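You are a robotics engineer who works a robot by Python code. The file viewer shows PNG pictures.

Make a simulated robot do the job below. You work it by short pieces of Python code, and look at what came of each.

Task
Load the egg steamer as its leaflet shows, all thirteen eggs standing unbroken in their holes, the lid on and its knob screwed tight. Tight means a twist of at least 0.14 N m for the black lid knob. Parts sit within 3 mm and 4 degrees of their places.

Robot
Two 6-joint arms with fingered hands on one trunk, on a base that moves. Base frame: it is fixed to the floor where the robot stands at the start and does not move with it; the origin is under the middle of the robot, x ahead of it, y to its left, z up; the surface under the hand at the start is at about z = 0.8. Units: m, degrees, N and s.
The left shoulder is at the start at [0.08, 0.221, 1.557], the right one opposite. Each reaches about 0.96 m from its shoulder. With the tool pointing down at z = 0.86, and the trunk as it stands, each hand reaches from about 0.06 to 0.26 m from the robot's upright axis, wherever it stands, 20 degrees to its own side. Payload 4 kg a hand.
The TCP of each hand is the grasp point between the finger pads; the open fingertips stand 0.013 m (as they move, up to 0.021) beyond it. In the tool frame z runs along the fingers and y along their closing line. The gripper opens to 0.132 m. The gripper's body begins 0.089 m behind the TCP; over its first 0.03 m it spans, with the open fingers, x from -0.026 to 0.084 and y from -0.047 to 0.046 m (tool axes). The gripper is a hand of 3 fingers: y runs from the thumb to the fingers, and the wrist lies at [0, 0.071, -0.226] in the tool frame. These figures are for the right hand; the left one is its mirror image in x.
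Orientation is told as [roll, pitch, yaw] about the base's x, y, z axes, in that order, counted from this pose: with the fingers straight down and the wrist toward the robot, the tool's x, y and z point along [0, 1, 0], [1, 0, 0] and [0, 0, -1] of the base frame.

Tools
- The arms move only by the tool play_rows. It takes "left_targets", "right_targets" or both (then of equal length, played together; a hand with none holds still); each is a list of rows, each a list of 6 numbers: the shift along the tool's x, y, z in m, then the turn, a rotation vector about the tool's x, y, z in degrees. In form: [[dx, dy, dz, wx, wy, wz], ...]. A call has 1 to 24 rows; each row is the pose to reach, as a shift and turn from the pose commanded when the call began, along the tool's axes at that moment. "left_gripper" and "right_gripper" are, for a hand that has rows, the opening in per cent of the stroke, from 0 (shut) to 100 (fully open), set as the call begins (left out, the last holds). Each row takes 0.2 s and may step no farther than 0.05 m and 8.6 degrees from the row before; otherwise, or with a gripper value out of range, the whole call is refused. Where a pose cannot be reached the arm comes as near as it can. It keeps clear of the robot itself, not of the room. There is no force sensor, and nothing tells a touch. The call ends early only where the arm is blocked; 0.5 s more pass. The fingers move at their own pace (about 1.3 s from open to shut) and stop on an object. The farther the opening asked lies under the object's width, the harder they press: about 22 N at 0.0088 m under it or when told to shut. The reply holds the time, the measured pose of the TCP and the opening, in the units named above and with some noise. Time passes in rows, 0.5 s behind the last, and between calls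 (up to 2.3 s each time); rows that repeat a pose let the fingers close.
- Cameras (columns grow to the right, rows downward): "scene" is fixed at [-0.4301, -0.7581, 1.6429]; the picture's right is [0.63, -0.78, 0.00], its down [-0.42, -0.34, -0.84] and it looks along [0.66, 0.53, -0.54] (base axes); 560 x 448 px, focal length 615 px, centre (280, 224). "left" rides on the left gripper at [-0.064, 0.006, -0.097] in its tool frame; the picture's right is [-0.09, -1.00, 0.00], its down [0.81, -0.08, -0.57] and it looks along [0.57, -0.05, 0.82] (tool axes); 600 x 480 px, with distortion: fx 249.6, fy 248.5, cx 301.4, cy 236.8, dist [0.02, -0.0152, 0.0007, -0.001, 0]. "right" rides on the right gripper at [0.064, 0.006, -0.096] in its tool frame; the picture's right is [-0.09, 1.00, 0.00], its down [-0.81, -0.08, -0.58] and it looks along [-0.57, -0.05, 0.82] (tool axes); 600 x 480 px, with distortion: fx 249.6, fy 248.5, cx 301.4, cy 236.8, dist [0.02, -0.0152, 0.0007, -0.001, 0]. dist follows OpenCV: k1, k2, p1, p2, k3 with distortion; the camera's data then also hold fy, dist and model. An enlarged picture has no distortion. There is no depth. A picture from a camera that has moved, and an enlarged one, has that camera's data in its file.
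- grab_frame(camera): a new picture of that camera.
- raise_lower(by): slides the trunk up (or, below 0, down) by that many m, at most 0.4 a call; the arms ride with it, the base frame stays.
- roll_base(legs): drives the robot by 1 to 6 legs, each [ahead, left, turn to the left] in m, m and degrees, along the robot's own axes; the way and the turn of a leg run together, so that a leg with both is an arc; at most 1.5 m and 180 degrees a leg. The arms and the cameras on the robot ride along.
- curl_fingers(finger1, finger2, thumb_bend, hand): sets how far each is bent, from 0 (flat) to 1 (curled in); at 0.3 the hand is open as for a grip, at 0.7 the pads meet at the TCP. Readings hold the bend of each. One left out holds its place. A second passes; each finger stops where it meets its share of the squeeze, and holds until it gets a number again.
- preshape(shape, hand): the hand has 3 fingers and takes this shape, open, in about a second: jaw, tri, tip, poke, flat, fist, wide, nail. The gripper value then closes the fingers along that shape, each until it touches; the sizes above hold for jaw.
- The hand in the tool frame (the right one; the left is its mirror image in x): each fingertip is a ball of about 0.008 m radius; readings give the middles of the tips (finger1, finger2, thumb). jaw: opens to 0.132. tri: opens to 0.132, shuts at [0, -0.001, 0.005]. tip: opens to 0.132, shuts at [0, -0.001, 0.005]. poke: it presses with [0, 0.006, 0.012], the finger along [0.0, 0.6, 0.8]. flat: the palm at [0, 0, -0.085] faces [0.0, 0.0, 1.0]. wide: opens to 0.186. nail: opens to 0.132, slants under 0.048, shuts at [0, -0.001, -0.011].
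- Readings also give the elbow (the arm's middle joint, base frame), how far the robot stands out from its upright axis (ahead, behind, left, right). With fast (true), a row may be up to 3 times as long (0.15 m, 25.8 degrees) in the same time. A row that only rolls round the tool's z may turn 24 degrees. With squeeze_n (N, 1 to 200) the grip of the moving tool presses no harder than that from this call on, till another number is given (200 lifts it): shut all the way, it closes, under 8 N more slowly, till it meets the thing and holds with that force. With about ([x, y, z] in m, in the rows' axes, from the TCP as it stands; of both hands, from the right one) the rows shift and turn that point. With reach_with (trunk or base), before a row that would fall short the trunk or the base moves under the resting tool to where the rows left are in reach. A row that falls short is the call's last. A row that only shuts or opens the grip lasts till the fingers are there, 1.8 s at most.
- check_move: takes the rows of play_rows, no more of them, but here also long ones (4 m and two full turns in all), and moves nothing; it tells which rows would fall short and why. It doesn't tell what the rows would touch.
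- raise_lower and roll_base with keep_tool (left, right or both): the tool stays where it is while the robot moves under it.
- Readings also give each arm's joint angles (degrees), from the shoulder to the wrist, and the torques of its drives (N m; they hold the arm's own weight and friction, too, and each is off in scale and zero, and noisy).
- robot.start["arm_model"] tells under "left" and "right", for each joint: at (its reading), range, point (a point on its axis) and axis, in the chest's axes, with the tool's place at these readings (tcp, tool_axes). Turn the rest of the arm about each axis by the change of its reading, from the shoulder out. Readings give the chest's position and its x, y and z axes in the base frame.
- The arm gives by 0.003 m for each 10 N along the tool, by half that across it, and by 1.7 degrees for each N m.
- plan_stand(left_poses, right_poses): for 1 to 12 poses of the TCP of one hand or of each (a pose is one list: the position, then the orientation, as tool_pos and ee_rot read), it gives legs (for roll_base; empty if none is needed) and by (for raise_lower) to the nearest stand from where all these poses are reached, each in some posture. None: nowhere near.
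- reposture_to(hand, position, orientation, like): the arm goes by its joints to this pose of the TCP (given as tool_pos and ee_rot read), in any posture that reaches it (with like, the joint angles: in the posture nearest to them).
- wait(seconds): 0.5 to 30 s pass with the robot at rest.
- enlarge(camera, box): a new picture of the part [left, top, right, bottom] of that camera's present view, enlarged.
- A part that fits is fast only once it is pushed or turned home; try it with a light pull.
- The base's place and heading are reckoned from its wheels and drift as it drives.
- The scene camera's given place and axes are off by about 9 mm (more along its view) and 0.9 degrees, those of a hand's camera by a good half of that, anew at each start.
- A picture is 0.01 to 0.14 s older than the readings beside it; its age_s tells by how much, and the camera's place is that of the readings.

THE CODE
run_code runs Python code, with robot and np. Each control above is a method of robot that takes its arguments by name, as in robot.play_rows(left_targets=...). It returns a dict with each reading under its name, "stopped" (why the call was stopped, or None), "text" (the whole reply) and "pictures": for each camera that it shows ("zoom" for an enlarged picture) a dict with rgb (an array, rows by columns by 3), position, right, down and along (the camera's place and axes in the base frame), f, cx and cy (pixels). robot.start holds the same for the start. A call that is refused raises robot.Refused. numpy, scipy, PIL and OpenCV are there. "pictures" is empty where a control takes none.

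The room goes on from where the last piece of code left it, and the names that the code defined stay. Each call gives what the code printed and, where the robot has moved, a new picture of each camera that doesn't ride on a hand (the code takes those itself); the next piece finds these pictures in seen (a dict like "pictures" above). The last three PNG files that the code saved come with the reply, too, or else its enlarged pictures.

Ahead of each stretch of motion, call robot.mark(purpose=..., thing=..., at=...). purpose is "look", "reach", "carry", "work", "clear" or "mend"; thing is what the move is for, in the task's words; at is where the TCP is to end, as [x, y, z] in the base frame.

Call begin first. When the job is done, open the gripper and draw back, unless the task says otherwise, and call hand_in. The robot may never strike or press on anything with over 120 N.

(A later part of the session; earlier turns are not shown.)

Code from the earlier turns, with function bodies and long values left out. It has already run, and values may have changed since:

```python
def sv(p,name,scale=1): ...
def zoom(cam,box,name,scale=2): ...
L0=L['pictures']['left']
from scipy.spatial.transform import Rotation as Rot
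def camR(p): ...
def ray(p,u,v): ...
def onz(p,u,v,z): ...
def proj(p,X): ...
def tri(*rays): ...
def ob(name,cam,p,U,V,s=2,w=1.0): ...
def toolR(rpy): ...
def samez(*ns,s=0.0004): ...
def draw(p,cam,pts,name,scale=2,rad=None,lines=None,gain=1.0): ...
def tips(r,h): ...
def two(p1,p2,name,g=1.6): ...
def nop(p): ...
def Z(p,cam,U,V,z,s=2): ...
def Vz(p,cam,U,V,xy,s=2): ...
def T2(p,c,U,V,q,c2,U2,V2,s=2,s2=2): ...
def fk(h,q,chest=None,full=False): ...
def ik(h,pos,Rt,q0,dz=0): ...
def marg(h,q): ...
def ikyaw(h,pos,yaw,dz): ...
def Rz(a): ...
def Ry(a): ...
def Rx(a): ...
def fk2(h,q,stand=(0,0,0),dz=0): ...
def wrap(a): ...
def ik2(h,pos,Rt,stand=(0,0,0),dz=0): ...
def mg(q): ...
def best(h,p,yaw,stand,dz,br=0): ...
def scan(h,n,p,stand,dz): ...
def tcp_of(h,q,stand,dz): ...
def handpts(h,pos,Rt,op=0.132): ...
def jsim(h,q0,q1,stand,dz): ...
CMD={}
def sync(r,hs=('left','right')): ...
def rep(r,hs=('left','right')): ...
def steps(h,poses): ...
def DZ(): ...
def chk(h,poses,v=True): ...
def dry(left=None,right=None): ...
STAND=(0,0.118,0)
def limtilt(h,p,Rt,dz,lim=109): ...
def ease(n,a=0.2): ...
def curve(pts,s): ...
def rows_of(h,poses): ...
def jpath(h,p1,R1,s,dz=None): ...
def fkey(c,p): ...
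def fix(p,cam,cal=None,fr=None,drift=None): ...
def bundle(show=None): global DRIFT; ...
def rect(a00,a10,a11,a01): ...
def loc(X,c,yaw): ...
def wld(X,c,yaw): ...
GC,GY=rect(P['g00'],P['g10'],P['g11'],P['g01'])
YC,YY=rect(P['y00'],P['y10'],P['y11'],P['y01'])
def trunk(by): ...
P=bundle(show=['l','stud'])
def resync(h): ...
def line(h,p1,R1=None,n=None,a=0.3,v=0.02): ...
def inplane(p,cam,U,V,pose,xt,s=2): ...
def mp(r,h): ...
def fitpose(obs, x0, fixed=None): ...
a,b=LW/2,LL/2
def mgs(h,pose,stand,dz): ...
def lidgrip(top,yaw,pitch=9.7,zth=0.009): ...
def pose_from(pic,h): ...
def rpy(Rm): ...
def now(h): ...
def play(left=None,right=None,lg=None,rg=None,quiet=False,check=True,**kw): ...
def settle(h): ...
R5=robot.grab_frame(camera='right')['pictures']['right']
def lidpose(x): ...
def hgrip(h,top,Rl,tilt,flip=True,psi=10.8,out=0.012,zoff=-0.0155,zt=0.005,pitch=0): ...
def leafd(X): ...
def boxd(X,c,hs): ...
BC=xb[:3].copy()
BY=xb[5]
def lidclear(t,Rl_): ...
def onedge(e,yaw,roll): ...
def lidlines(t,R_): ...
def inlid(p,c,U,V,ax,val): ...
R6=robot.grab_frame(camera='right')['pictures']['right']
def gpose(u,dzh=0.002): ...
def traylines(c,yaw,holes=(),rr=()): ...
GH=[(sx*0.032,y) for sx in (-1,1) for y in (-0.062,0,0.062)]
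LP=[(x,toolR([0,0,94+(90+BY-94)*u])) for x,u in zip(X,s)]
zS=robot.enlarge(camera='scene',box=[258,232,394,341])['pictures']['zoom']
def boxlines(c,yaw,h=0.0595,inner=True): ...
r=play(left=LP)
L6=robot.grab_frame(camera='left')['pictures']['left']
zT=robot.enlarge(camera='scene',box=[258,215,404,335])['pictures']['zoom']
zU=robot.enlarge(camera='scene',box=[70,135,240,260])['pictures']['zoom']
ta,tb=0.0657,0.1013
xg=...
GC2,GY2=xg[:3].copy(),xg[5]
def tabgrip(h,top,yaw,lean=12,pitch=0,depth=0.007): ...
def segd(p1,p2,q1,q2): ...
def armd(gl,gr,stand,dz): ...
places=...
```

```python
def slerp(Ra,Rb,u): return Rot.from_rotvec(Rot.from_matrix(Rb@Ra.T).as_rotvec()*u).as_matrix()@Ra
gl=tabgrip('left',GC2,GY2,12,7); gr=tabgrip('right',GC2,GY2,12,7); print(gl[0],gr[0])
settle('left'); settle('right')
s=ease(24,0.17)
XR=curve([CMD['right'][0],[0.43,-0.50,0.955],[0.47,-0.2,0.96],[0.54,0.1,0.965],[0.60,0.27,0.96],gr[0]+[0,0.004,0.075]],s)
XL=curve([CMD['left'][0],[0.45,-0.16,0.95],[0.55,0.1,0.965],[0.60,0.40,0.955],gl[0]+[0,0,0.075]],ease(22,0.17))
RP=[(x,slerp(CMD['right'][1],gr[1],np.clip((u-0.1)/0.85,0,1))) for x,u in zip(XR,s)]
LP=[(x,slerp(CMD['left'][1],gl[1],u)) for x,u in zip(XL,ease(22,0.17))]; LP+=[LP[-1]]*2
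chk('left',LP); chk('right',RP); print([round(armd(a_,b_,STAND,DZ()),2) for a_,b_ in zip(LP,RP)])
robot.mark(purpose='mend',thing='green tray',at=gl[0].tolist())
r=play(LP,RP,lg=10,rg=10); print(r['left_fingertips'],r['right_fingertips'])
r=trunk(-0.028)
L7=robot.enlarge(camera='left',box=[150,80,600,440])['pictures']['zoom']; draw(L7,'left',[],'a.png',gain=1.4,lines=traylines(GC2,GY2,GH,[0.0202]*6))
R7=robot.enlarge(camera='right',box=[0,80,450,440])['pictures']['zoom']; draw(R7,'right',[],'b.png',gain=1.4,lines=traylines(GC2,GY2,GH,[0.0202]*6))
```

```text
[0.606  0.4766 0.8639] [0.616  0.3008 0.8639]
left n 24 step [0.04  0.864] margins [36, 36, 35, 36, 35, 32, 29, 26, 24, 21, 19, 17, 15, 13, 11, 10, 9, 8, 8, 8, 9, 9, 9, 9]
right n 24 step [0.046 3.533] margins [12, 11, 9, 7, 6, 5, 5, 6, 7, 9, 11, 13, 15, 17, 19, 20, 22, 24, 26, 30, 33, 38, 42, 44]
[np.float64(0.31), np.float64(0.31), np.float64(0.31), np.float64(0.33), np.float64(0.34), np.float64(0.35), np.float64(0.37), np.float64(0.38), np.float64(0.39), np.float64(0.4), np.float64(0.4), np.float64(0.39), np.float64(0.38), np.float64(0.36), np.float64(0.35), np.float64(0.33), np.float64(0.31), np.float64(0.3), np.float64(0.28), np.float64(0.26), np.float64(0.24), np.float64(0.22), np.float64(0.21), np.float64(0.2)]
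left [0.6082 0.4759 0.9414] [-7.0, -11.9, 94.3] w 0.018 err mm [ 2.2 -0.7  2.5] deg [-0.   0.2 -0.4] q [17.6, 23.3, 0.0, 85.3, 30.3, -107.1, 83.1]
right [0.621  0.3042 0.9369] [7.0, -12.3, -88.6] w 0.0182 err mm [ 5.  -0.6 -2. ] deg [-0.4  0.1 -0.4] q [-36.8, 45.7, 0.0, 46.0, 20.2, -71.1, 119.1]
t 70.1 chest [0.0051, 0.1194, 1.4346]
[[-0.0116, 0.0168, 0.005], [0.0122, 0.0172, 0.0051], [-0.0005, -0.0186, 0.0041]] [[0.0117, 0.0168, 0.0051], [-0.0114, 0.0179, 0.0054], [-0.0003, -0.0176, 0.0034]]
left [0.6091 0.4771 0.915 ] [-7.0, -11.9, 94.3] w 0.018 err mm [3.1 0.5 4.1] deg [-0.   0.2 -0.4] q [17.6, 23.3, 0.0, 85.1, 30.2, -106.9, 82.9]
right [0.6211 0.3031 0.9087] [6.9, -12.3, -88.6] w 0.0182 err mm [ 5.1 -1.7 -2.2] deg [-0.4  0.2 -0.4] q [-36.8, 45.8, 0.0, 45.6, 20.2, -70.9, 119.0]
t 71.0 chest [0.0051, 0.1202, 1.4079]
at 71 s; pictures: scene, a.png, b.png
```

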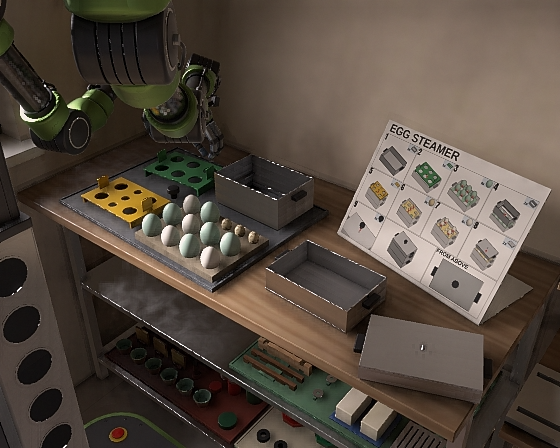

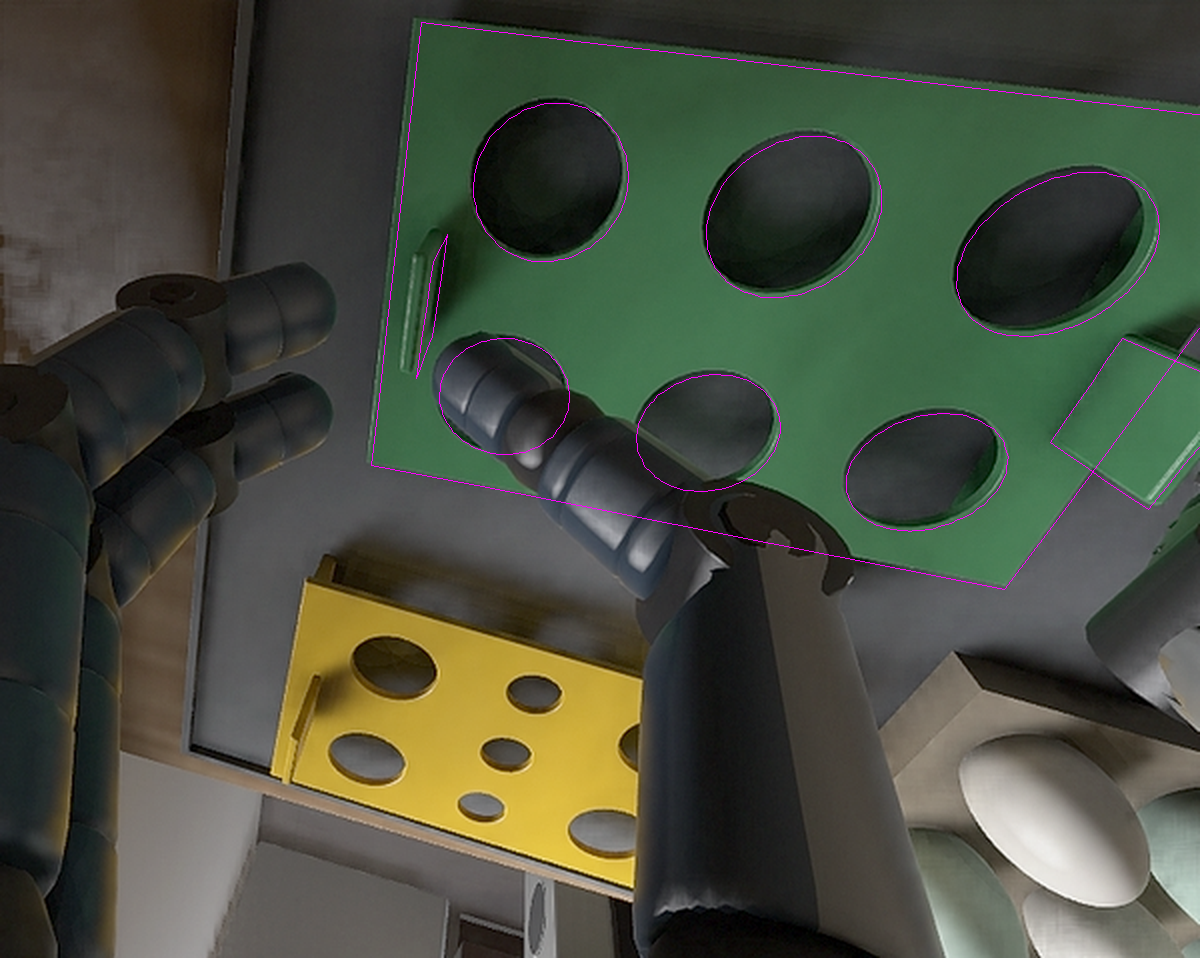

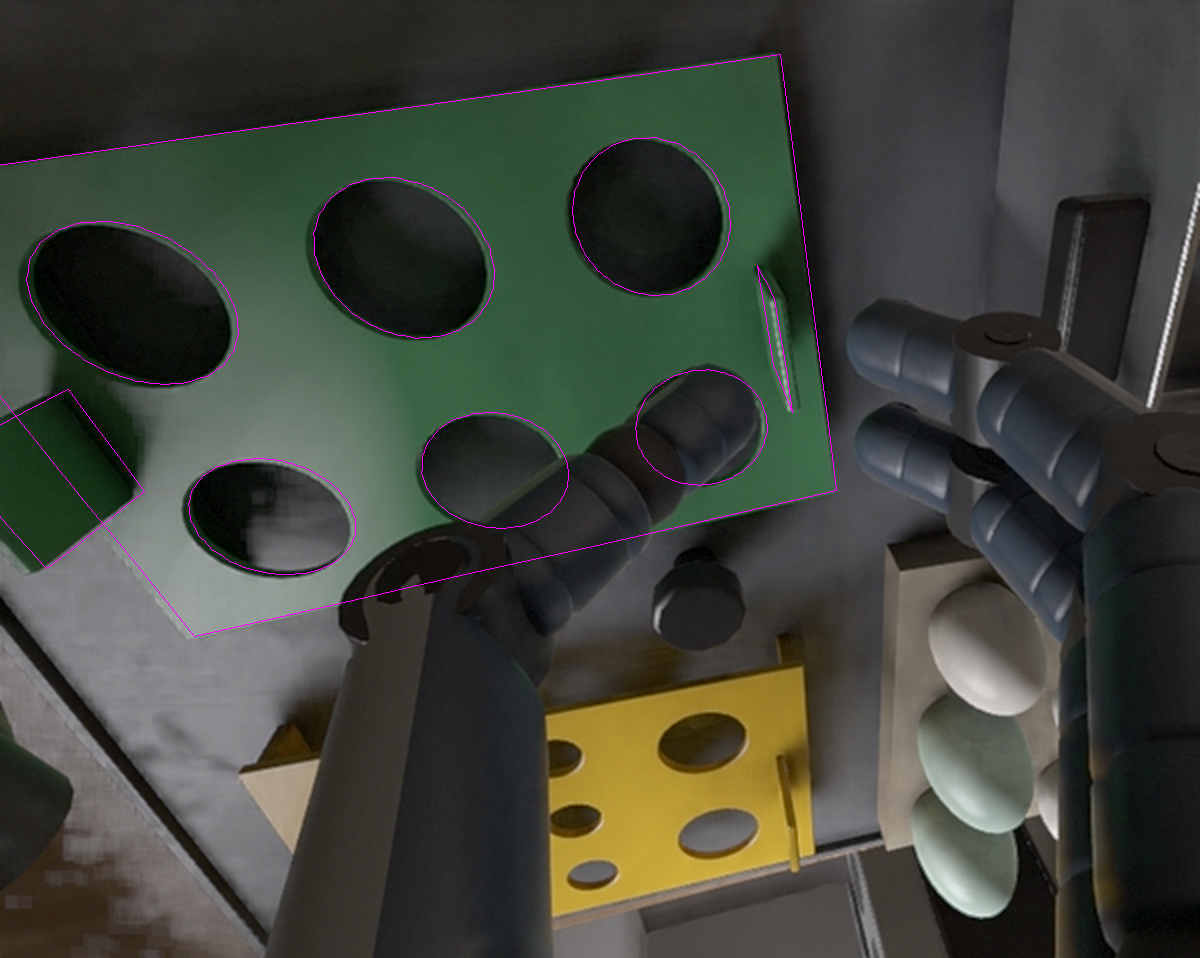

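```python
def knuckle(pic,h,U,V,xt): return inplane(pic,h,U,V,pose_from(pic,h),xt)[1:]
for xt in (0.022,0.024):
    print('w.018',knuckle(R7,'right',1008,328,xt),knuckle(R7,'right',1195,455,xt+0.002),knuckle(R7,'right',425,570,xt-0.01), 'L',knuckle(L7,'left',172,293,-xt),knuckle(L7,'left',-5,402,-xt-0.002))
    print('w.036 (tip .018)',knuckle(R6,'right',765,413,xt),knuckle(R6,'right',920,506,xt+0.002),knuckle(R6,'right',262,608,xt-0.01))
    print('w.0575',knuckle(R5,'right',848,410,xt),knuckle(R5,'right',995,518,xt+0.002),knuckle(R5,'right',222,618,xt-0.01))
    print('w.132',knuckle(L0,'left',200,377,-xt),knuckle(L0,'left',132,486,-xt-0.002),knuckle(L0,'left',980,590,-xt+0.01))
print('disc radius',knuckle(R7,'right',955,338,0.022),knuckle(R7,'right',1062,336,0.022))
print('thumb ball',knuckle(R7,'right',632,470,0))
```

```text
w.018 [ 0.032  -0.0128] [ 0.0421 -0.0464] [-0.0459 -0.0436] L [ 0.032  -0.0149] [ 0.0405 -0.0468]
w.036 (tip .018) [ 0.0327 -0.0154] [ 0.0441 -0.0469] [-0.0514 -0.0459]
w.0575 [ 0.0472 -0.0168] [ 0.0515 -0.0501] [-0.0569 -0.0474]
w.132 [ 0.0696 -0.0191] [ 0.0565 -0.0517] [-0.0574 -0.0483]
w.018 [ 0.0309 -0.0164] [ 0.0405 -0.0487] [-0.044  -0.0455] L [ 0.0307 -0.0191] [ 0.0387 -0.0495]
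w.036 (tip .018) [ 0.0316 -0.019 ] [ 0.0424 -0.0492] [-0.0493 -0.0478]
w.0575 [ 0.0455 -0.0203] [ 0.0495 -0.0522] [-0.0546 -0.0492]
w.132 [ 0.0666 -0.0229] [ 0.054  -0.0541] [-0.055  -0.0503]
disc radius [ 0.0239 -0.0144] [ 0.0386 -0.0164]
thumb ball [-0.0301 -0.012 ]
at 71 s; pictures: none, as the robot has not moved
```

```python
CMD['left']=pose_from(L7,'left'); CMD['right']=pose_from(R7,'right')
gl=tabgrip('left',GC2+[0.001,0.001,0],GY2,12,7,depth=0.008); gr=tabgrip('right',GC2+[0,0.0012,0],GY2,12,7,depth=0.008)
def approach(h,g,n=6,up=0.018):
    X=curve([CMD[h][0],g[0]+[0,0,up],g[0]],ease(n,0.35)); return [(x,slerp(CMD[h][1],g[1],min(1,2*(i+1)/n))) for i,x in enumerate(X)]
robot.mark(purpose='reach',thing='green tray',at=gl[0].tolist())
r=play(approach('left',gl)+[gl],approach('right',gr)+[gr])
L8=robot.enlarge(camera='left',box=[220,160,400,304])['pictures']['zoom']; R8=robot.enlarge(camera='right',box=[200,160,380,304])['pictures']['zoom']
two(L8,R8,'a.png')
for h,pic in (('left',L8),('right',R8)):
    pp,RR=pose_from(pic,h); print(h,pp,[loc(pp+RR@t_,GC2+[0.0005,0.001,0],GY2) for t_ in np.array(r[h+'_fingertips'])])
```

```text
left [0.6054 0.4763 0.8634] [-7.3, -12.1, 94.9] w 0.018 err mm [-1.6 -1.3  0.5] deg [ 0.2 -0.1  0.1] q [17.6, 21.4, 0.0, 79.3, 29.1, -99.7, 79.1]
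right [0.6159 0.3019 0.8612] [7.3, -12.1, -88.2] w 0.0182 err mm [-0.1 -0.1 -1.7] deg [-0.2 -0.1  0.1] q [-37.0, 45.7, 0.0, 37.8, 21.6, -63.2, 115.4]
t 72.6 chest [0.004, 0.12, 1.4085]
left [0.6055 0.4771 0.8629] [array([0.0101, 0.1051, 0.0286]), array([-0.0135,  0.1054,  0.0256]), array([-0.0001,  0.0703,  0.0207])]
right [0.6149 0.3006 0.861 ] [array([ 0.0096, -0.1066,  0.0265]), array([-0.0133, -0.1078,  0.0236]), array([-0.0017, -0.0727,  0.0196])]
at 73 s; pictures: scene, a.png
```

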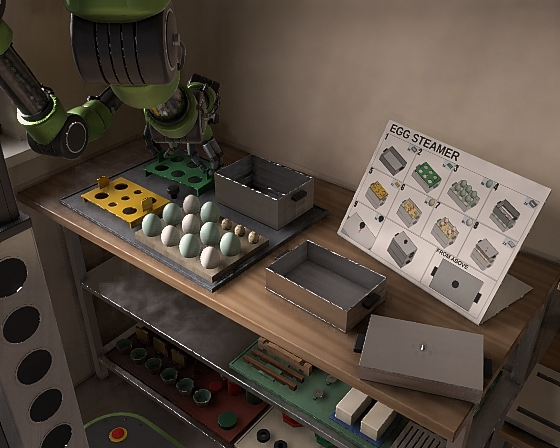

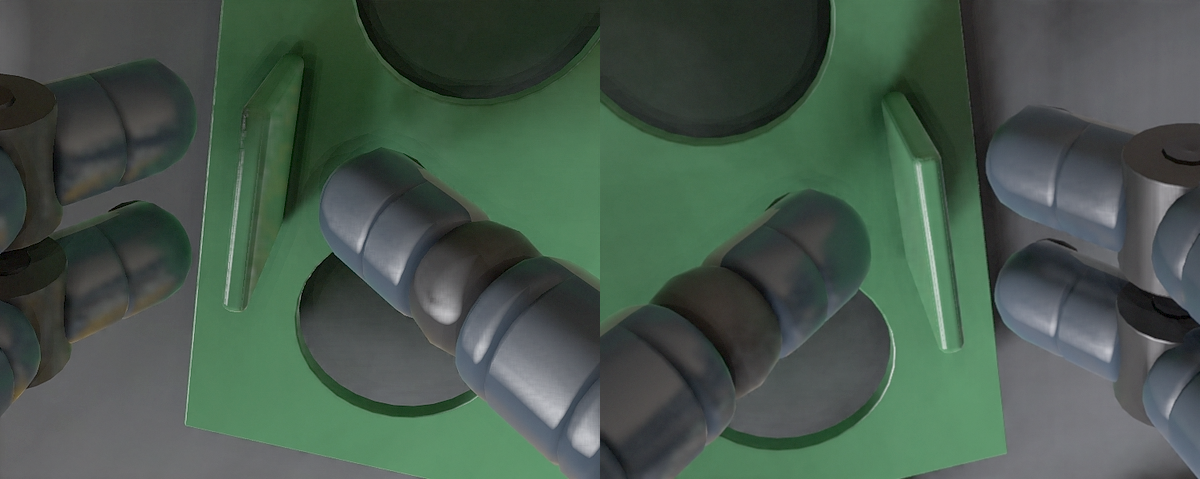

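```python
pl=(CMD['left'][0]+[0.0018,0.0005,0],CMD['left'][1]); pr=(CMD['right'][0]+[0.0018,0.0005,0.0013],CMD['right'][1])
r=play([pl]*5,[pr]*5,lg=0,rg=0,squeeze_n=18)
L8=robot.enlarge(camera='left',box=[220,160,400,304])['pictures']['zoom']; R8=robot.enlarge(camera='right',box=[200,160,380,304])['pictures']['zoom']
two(L8,R8,'a.png')
for h,pic in (('left',L8),('right',R8)):
    pp,RR=pose_from(pic,h); print(h,pp,[loc(pp+RR@t_,GC2+[0.0005,0.001,0],GY2) for t_ in np.array(r[h+'_fingertips'])])
```

```text
left [0.6072 0.4757 0.8638] [-7.3, -12.1, 94.9] w 0.0008 err mm [-1.6 -2.4  0.9] deg [ 0.2 -0.1  0.1] q [17.6, 21.7, 0.0, 78.8, 29.1, -99.5, 79.1]
right [0.6169 0.3025 0.863 ] [7.3, -12.0, -88.2] w 0.0018 err mm [-0.9  0.  -1.2] deg [-0.1 -0.1  0.1] q [-36.9, 46.1, 0.0, 37.1, 21.7, -63.0, 115.3]
t 74.2 chest [0.0042, 0.1201, 1.4085]
left [0.6079 0.4769 0.8626] [array([0.0129, 0.0957, 0.0264]), array([-0.0111,  0.0963,  0.0232]), array([0.0017, 0.0812, 0.0238])]
right [0.6164 0.3036 0.8625] [array([ 0.0119, -0.0952,  0.0266]), array([-0.012 , -0.0957,  0.0231]), array([ 0.0005, -0.0791,  0.0245])]
at 74 s; pictures: scene, a.png
```

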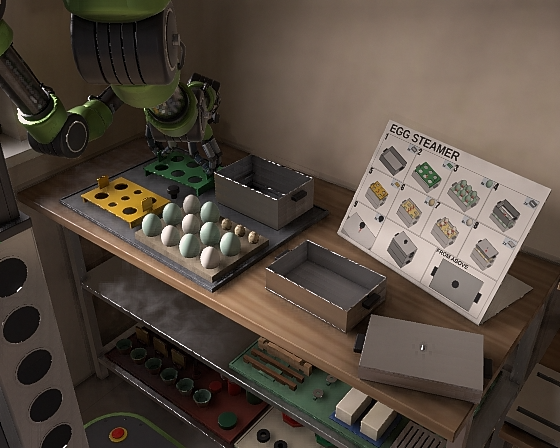

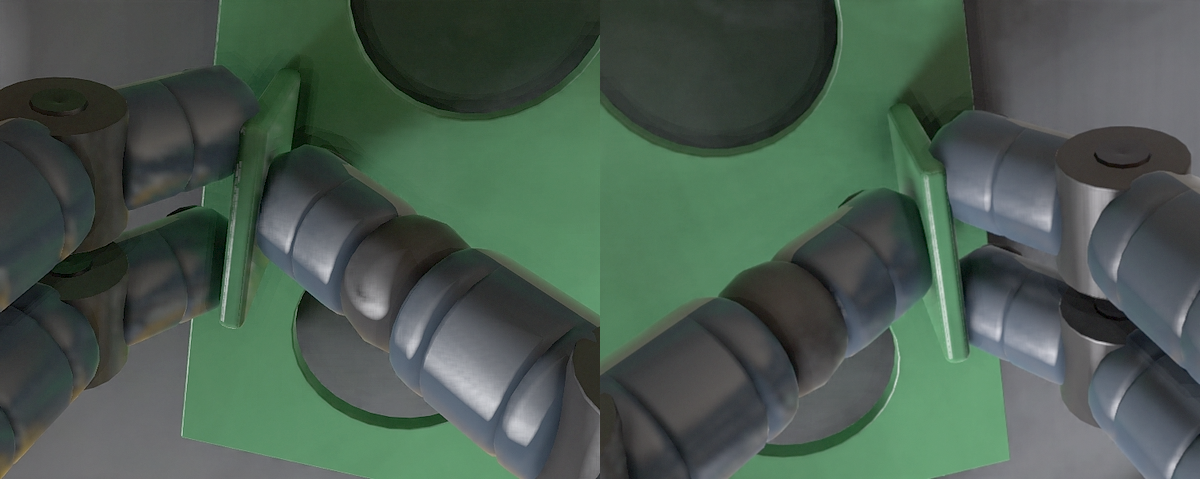

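```python
robot.mark(purpose='carry',thing='green tray',at=[0.437,-0.12,0.868])
r=trunk(0.10)
L9=robot.enlarge(camera='left',box=[220,160,400,304])['pictures']['zoom']; R9=robot.enlarge(camera='right',box=[200,160,380,304])['pictures']['zoom']
two(L9,R9,'a.png')
def both_path(c0,yaw0,pts,yaw1,n,a_=0.2):
    s=ease(n,a_); X=curve([c0]+pts,s); out={}
    for h in ('left','right'):
        p,Rm=CMD[h]; out[h]=[(x+Rz((yaw1-yaw0)*u)@(p-c0),Rz((yaw1-yaw0)*u)@Rm) for x,u in zip(X,s)]
    return out['left'],out['right']
ml,mr=pose_from(L9,'left'),pose_from(R9,'right'); print(ml[0]-CMD['left'][0],mr[0]-CMD['right'][0])
c0=GC2+[0.0005,0.001,0.0995]
LP,RP=both_path(c0,GY2,[[0.608,0.35,0.950],[0.585,0.13,0.952],[0.51,-0.08,0.945],[0.44,-0.198,0.922],[BC[0],BC[1],0.902]],BY,24,0.22)
chk('left',LP); chk('right',RP); dry(LP,RP)
```

```text
left [0.6076 0.4772 0.9629] [-7.3, -12.1, 94.9] w 0.0008 err mm [-1.2 -0.9  0. ] deg [ 0.2 -0.1  0.1] q [17.6, 21.6, 0.0, 78.9, 29.2, -99.5, 79.1]
right [0.6173 0.3033 0.962 ] [7.3, -12.0, -88.2] w 0.002 err mm [-0.5  0.8 -2.2] deg [-0.1 -0.1  0.1] q [-36.9, 46.2, 0.0, 37.0, 21.8, -62.9, 115.2]
t 76.2 chest [0.0052, 0.121, 1.5084]
[-0.0023 -0.0005  0.0001] [ 0.0001  0.0002 -0.0017]
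left n 24 step [0.035 0.333] margins [16, 15, 14, 15, 15, 17, 18, 19, 21, 23, 24, 26, 28, 29, 31, 33, 35, 37, 39, 38, 37, 36, 36, 36]
right n 24 step [0.035 0.333] margins [33, 38, 45, 42, 38, 35, 32, 29, 27, 24, 22, 20, 18, 16, 14, 11, 9, 8, 6, 5, 4, 5, 6, 6]
every row is in reach
left fingertips at the last pose, as now bent (base frame): [[0.452, -0.113, 0.927], [0.429, -0.112, 0.924], [0.44, -0.128, 0.924]]
right fingertips at the last pose, as now bent (base frame): [[0.441, -0.306, 0.929], [0.417, -0.305, 0.926], [0.43, -0.29, 0.926]]
at 76 s; pictures: scene, a.png
```

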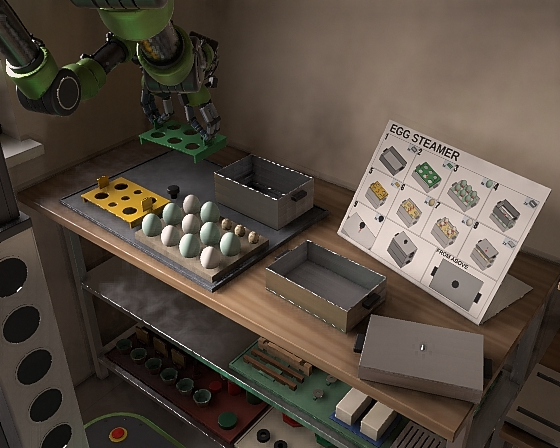

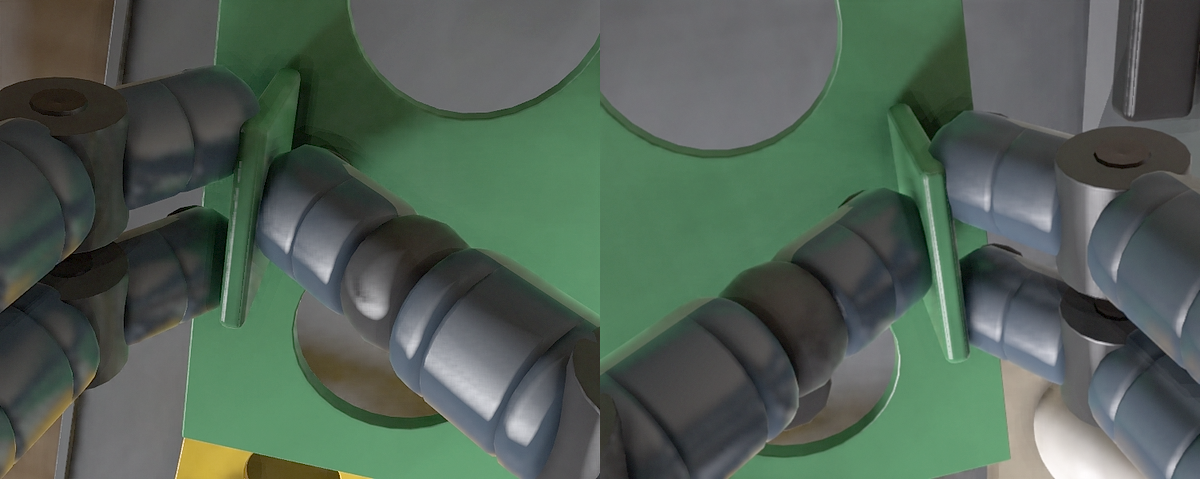

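```python
r=play(LP,RP)
L10=robot.grab_frame(camera='left')['pictures']['left']; R10=robot.grab_frame(camera='right')['pictures']['right']
c1=np.array([BC[0],BC[1],0.902])
draw(L10,'left',[],'a.png',gain=1.4,lines=traylines(c1,BY)+boxlines(BC,BY)[:1]); draw(R10,'right',[],'b.png',gain=1.4,lines=traylines(c1,BY)+boxlines(BC,BY)[:1])
zV=robot.enlarge(camera='scene',box=[250,210,405,335])['pictures']['zoom']; draw(zV,'scene',[],'c.png',gain=1.3,lines=traylines(c1,BY))
```

```text
left [ 0.4409 -0.1219  0.9282] [-7.3, -12.1, 88.9] w 0.0007 err mm [ 2.8 -2.1 -2.8] deg [ 0.2 -0.1  0.4] q [-52.8, 27.1, 0.0, 64.3, 13.7, -65.9, 135.6]
right [ 0.4301 -0.296   0.9313] [7.1, -12.2, -94.1] w 0.0011 err mm [ 2.1 -0.6 -1. ] deg [-0.3  0.1  0.4] q [33.6, 0.1, 0.0, 101.5, 28.6, -108.7, 64.9]
t 82.4 chest [0.0018, 0.1165, 1.508]
at 82 s; pictures: scene, a.png, b.png, c.png
```

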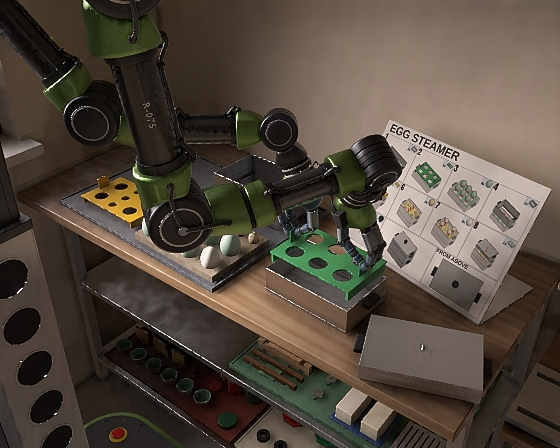

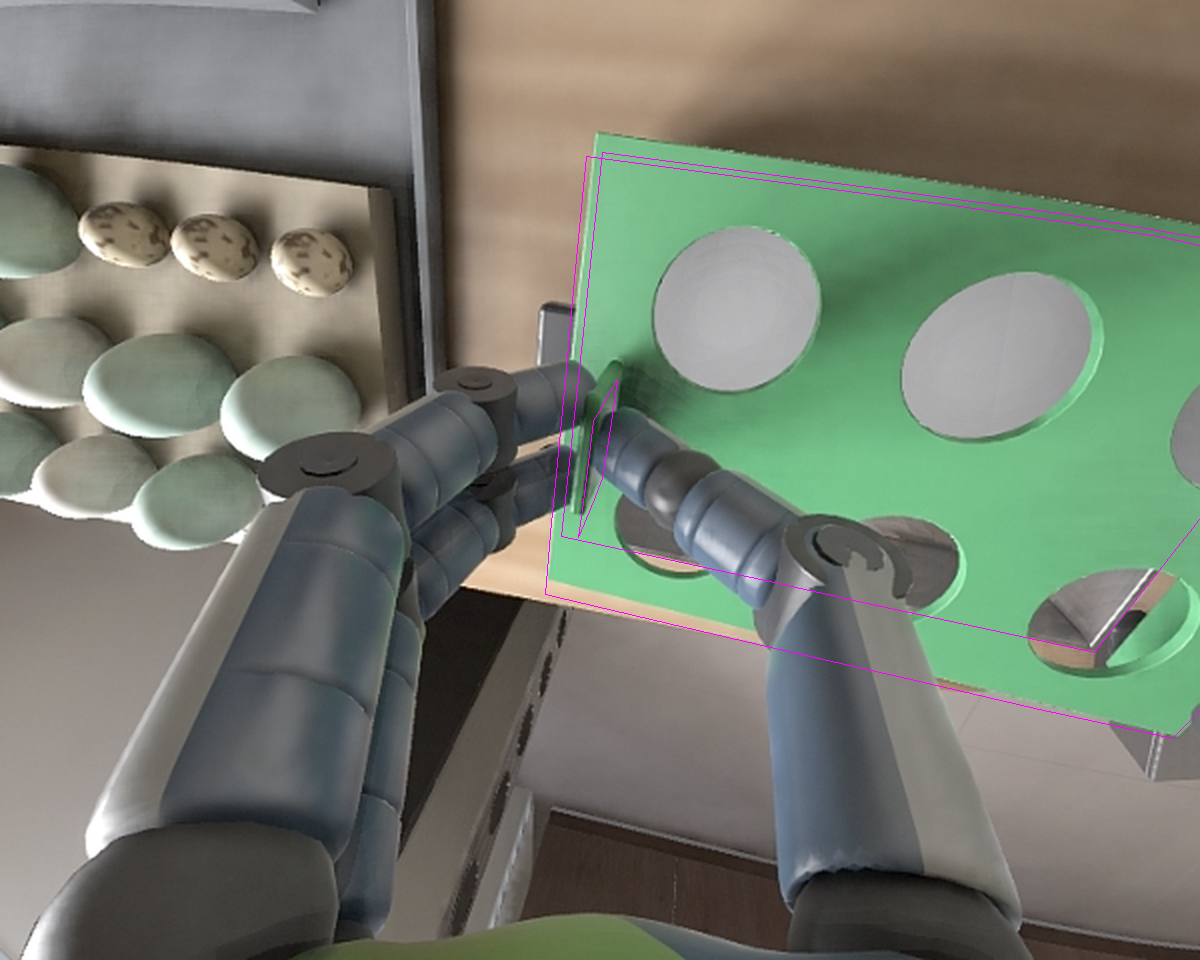

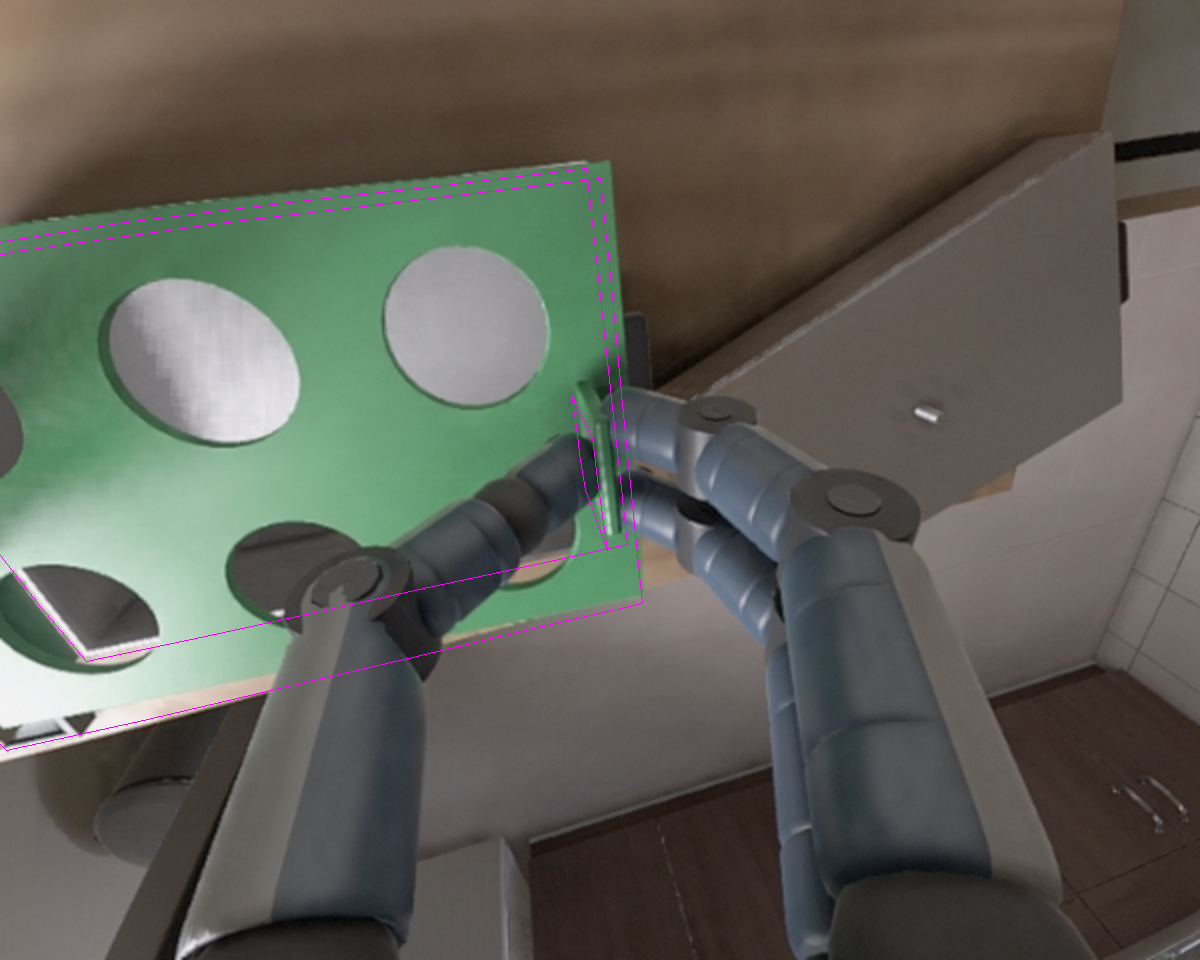

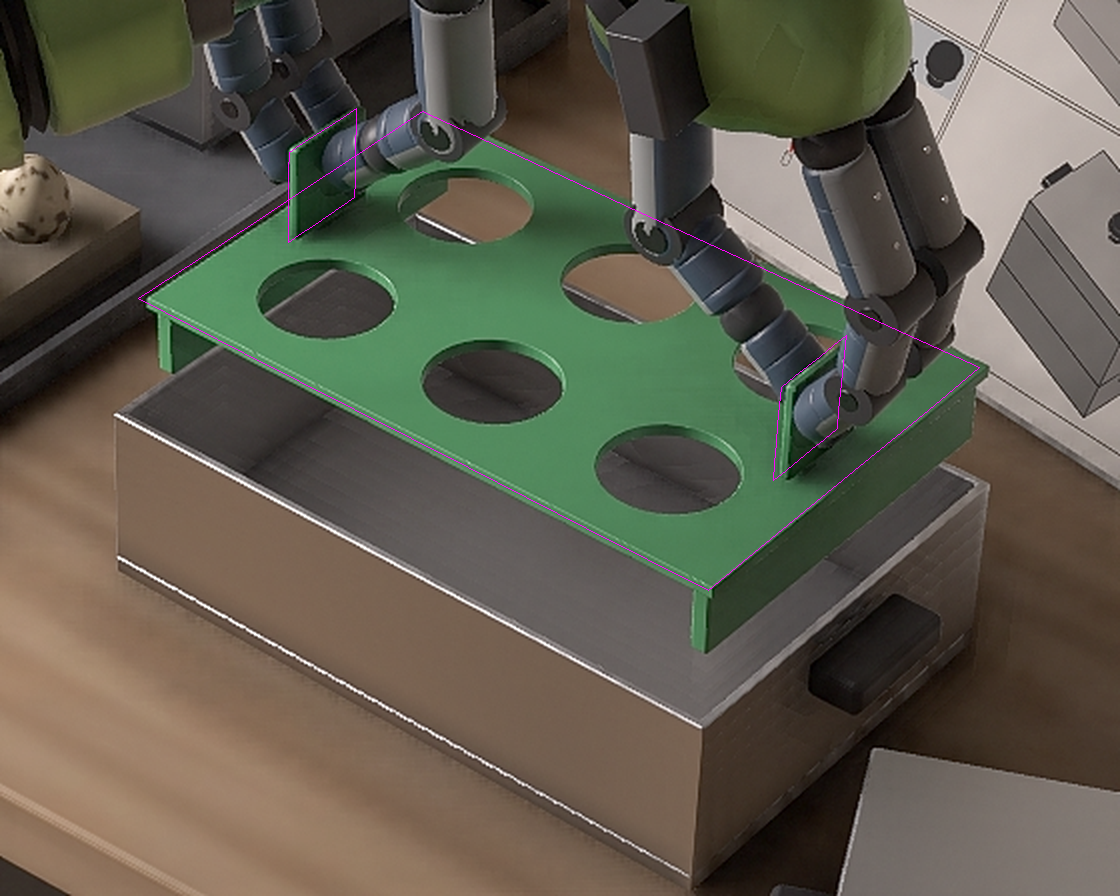

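```python
xs=fitpose([(zV,'scene',146,300,[-ta,tb,0]),(zV,'scene',713,591,[-ta,-tb,0]),(zV,'scene',990,368,[ta,-tb,0]),(L10,'left',598,133,[ta,tb,0]),(L10,'left',548,581,[-ta,tb,0]),(R10,'right',611,161,[ta,-tb,0]),(R10,'right',643,595,[-ta,-tb,0])],[*c1,0,0,BY])
xb2=fitpose([(zV,'scene',113,416,[-a,b,0]),(zV,'scene',702,727,[-a,-b,0]),(zV,'scene',991,485,[a,-b,0]),(L10,'left',1094,651,[-a,-b,0]),(R10,'right',586,161,[a,-b,0]),(R10,'right',87,658,[-a,b,0])],[*BC,0,0,BY],{3:(0,0.02),4:(0,0.02)})
print('scene only'); xs_s=fitpose([(zV,'scene',146,300,[-ta,tb,0]),(zV,'scene',713,591,[-ta,-tb,0]),(zV,'scene',990,368,[ta,-tb,0])],xs,{2:(xs[2],0.0001),3:(xs[3],0.02),4:(xs[4],0.02)})
xb_s=fitpose([(zV,'scene',113,416,[-a,b,0]),(zV,'scene',702,727,[-a,-b,0]),(zV,'scene',991,485,[a,-b,0])],xb2,{2:(xb2[2],0.0001),3:(0,0.02),4:(0,0.02)})
print(xs-xb2,xs_s-xb_s)
```

```text
pose [ 0.4351 -0.2093  0.9009 -0.3018 -0.6117 -3.6333] res mm [1.3 0.4 0.4 0.3 0.4 1.3 0.4]
pose [ 0.4326 -0.2076  0.8593 -0.0031 -0.     -2.938 ] res mm [1.5 0.6 0.7 0.5 1.3 0.6]
scene only
pose [ 0.4345 -0.2091  0.9009 -0.302  -0.6109 -3.5507] res mm [0.7 0.3 0.7]
pose [ 0.4321 -0.2074  0.8593 -0.0007  0.0007 -2.9273] res mm [1.  0.4 1.1]
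[ 0.0025 -0.0017  0.0415 -0.2987 -0.6116 -0.6954] [ 0.0024 -0.0017  0.0415 -0.3013 -0.6116 -0.6235]
at 82 s; pictures: none, as the robot has not moved
```

```python
BC=np.array([0.4324,-0.2075,0.8595]); BY=-2.93
def both_move(src,dst,n,early=2.0,a_=0.35):
    # src,dst: (centre,R) of the held thing; sideways and turning parts finish early
    out={}; s=ease(n,a_)
    for h in ('left','right'):
        p,Rm=CMD[h]; L_=[]
        for u in s:
            w=min(1,u*early); Rr=slerp(np.eye(3),dst[1]@src[1].T,w); c=src[0]+(dst[0]-src[0])*[w,w,u]
            L_.append((c+Rr@(p-src[0]),Rr@Rm))
        out[h]=L_
    return out['left'],out['right']
LP,RP=both_move((np.array([0.4348,-0.2092,0.9009]),Rot.from_euler('xyz',[-0.3,-0.4,-3.6],degrees=True).as_matrix()),(np.array([BC[0],BC[1],0.867]),Rz(BY)),5,3)
r=play(LP+[LP[-1]],RP+[RP[-1]])
L11=robot.enlarge(camera='left',box=[230,20,560,330])['pictures']['zoom']; R11=robot.enlarge(camera='right',box=[50,30,380,340])['pictures']['zoom']
draw(L11,'left',[],'a.png',gain=1.2); draw(R11,'right',[],'b.png',gain=1.2)
zV=robot.enlarge(camera='scene',box=[255,225,395,337])['pictures']['zoom']; draw(zV,'scene',[],'c.png',gain=1.3)
```

```text
left [ 0.4369 -0.1201  0.895 ] [-6.8, -12.5, 89.4] w 0.0003 err mm [ 2.  -1.9 -2.6] deg [ 0.3 -0.   0.3] q [-53.0, 27.7, 0.0, 57.8, 14.0, -60.6, 135.1]
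right [ 0.4281 -0.2945  0.8955] [6.9, -11.9, -93.6] w 0.0021 err mm [ 1.3 -0.6 -2.4] deg [-0.3 -0.1  0.1] q [33.6, 0.0, 0.0, 95.8, 28.0, -104.0, 61.7]
t 83.8 chest [0.0019, 0.1164, 1.508]
at 84 s; pictures: scene, a.png, b.png, c.png
```

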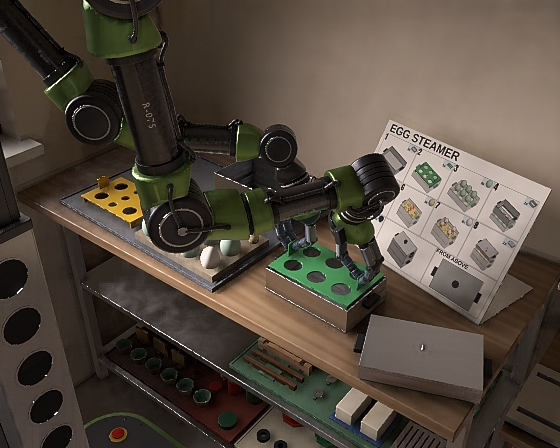

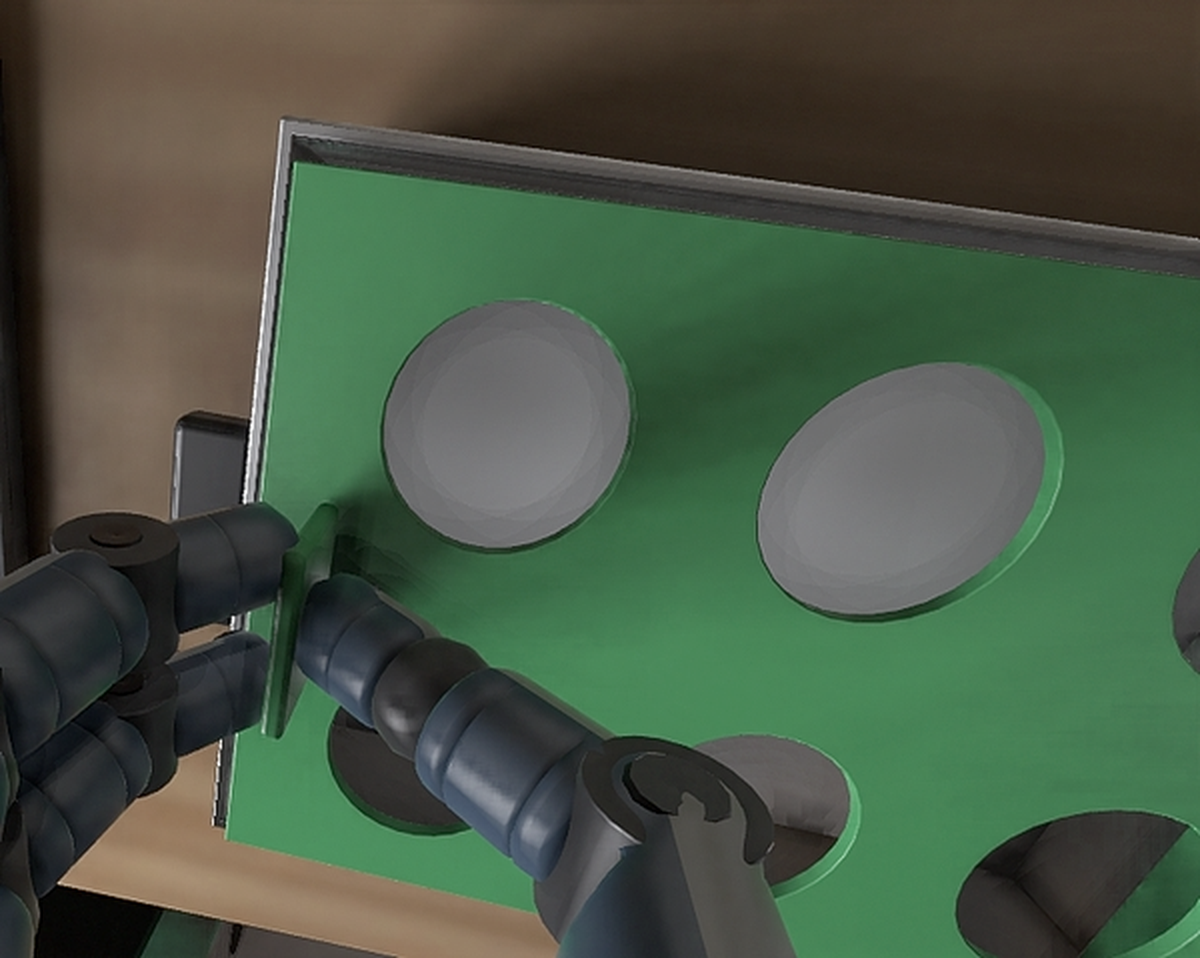

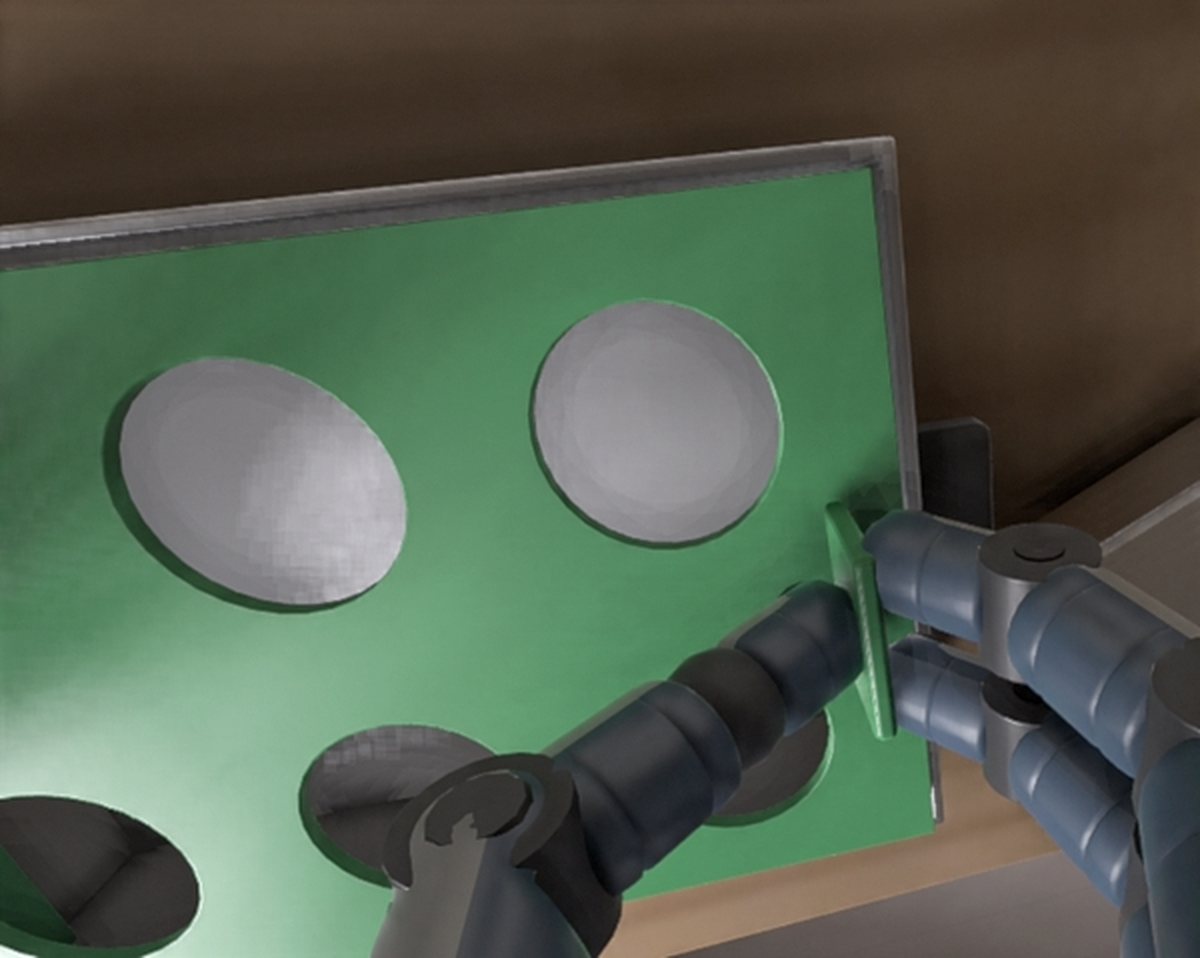

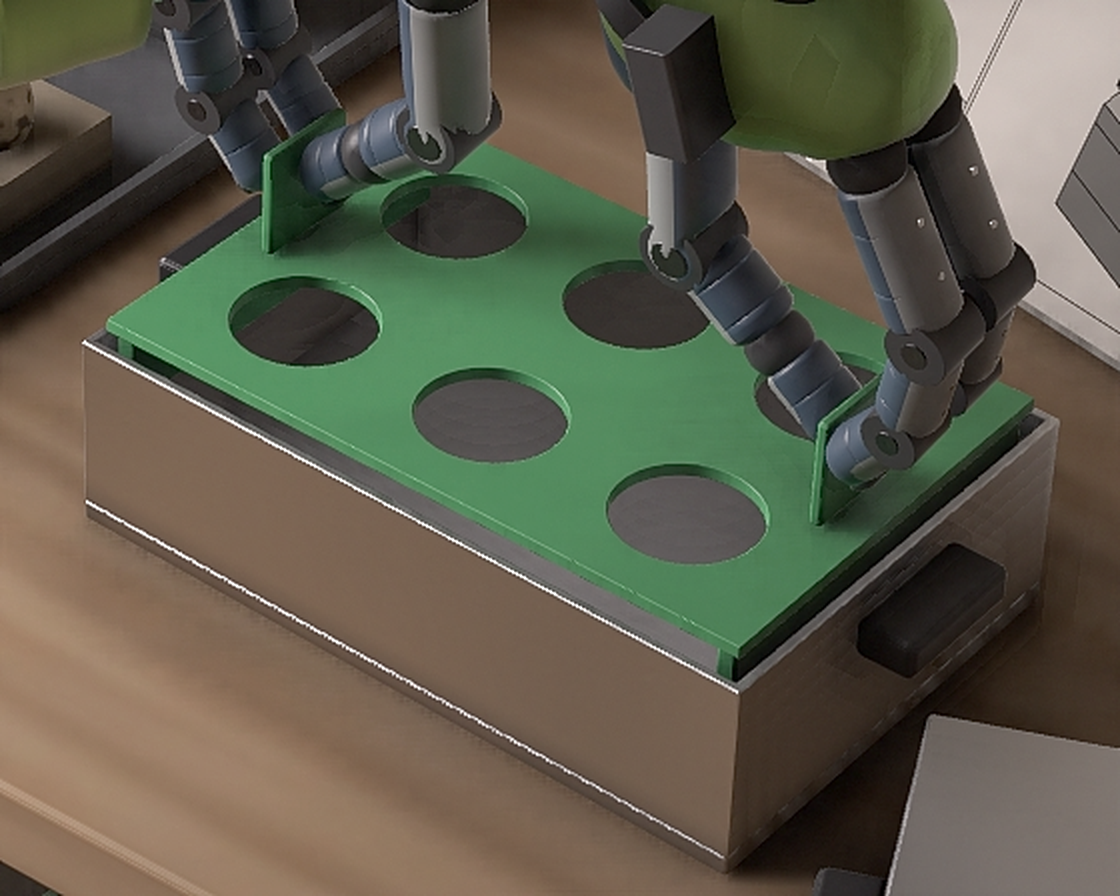

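```python
for h,pic,rim,pl_,rim2,pl2 in (('left',L11,(281,117),(295,162),(212,826),(226,839)),('right',R11,(894,136),(871,168),(942,821),(934,831))):
    print(h,'far',(Z(pic,h,*pl_,0.8665)-Z(pic,h,*rim,0.8595))@Rz(BY)*1000,'near',(Z(pic,h,*pl2,0.8665)-Z(pic,h,*rim2,0.8595))@Rz(BY)*1000, Z(pic,h,*rim,0.8595)-Z(pic,h,*rim2,0.8595))
print('wall',(Z(L11,'left',293,135,0.8595)-Z(L11,'left',281,117,0.8595))*1000)
xs_s=fitpose([(zV,'scene',107,321,[-ta,tb,0]),(zV,'scene',738,645,[-ta,-tb,0]),(zV,'scene',1033,399,[ta,-tb,0])],[*BC[:2],0.8665,0,0,BY],{2:(0.8665,0.0005),3:(0,0.2),4:(0,0.2)})
xb_s=fitpose([(zV,'scene',82,341,[-a,b,0]),(zV,'scene',739,692,[-a,-b,0]),(zV,'scene',1059,421,[a,-b,0])],xb2,{2:(0.8595,0.0001),3:(0,0.02),4:(0,0.02)})
```

```text
left far [-6.1915 -4.5533  7.    ] near [ 3.3119 -5.3816  7.    ] [ 0.1422 -0.0074  0.    ]
right far [-4.4031  5.6245  7.    ] near [3.9403 3.7675 7.    ] [ 0.1415 -0.0076  0.    ]
wall [-2.1833 -2.0825  0.    ]
pose [ 0.4326 -0.2067  0.8665 -0.0339  0.2009 -2.5887] res mm [0.4 0.8 0.7]
pose [ 0.4323 -0.2073  0.8595  0.0013  0.001  -3.0575] res mm [1.  0.3 0.6]
at 84 s; pictures: none, as the robot has not moved
```

```python
LP=line('left',CMD['left'][0]+[0.0008,-0.0002,-0.0268],n=5); RP=line('right',CMD['right'][0]+[0.0002,-0.0002,-0.026],n=5)
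r=play(LP,RP)
robot.mark(purpose='clear',thing='green tray',at=(CMD['left'][0]+[0,0,0.04]).tolist())
def up(h,dzs): return [(CMD[h][0]+[0,0,z],CMD[h][1]) for z in dzs]
zs=[0,0.0005,0.002,0.005,0.014,0.028,0.038]
r=play(up('left',zs),up('right',zs),lg=6,rg=6)
L12=robot.grab_frame(camera='left')['pictures']['left']; R12=robot.grab_frame(camera='right')['pictures']['right']
c2=np.array([BC[0],BC[1],0.831])
draw(L12,'left',[],'a.png',gain=1.2,lines=traylines(c2,BY,GH,[0.0202]*6)); draw(R12,'right',[],'b.png',gain=1.2,lines=traylines(c2,BY,GH,[0.0202]*6))
zV=robot.enlarge(camera='scene',box=[255,225,395,337])['pictures']['zoom']; draw(zV,'scene',[],'c.png',gain=1.3,lines=traylines(c2,BY,GH,[0.0202]*6))
```

```text
left [ 0.4377 -0.1203  0.8676] [-6.8, -12.5, 89.2] w 0.0003 err mm [ 2.  -1.9 -3.2] deg [ 0.3 -0.   0.1] q [-53.0, 29.3, 0.0, 50.6, 14.9, -55.1, 133.4]
right [ 0.4294 -0.295   0.8706] [6.9, -11.9, -93.6] w 0.0021 err mm [ 2.4 -0.9 -1.3] deg [-0.3 -0.1  0.1] q [33.7, 0.2, 0.0, 91.3, 27.5, -100.3, 59.7]
t 85.2 chest [0.0019, 0.1163, 1.508]
left [ 0.4377 -0.1199  0.9068] [-6.8, -12.4, 89.4] w 0.0113 err mm [ 2.  -1.5 -2. ] deg [ 0.2 -0.   0.3] q [-53.0, 27.4, 0.0, 60.0, 13.7, -62.4, 135.6]
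right [ 0.4273 -0.2954  0.9066] [6.9, -11.9, -93.6] w 0.01 err mm [ 0.3 -1.3 -3.3] deg [-0.3 -0.1  0.1] q [33.7, -0.2, 0.0, 98.0, 28.1, -105.8, 62.6]
t 87.9 chest [0.0017, 0.1165, 1.508]
at 88 s; pictures: scene, a.png, b.png, c.png
```

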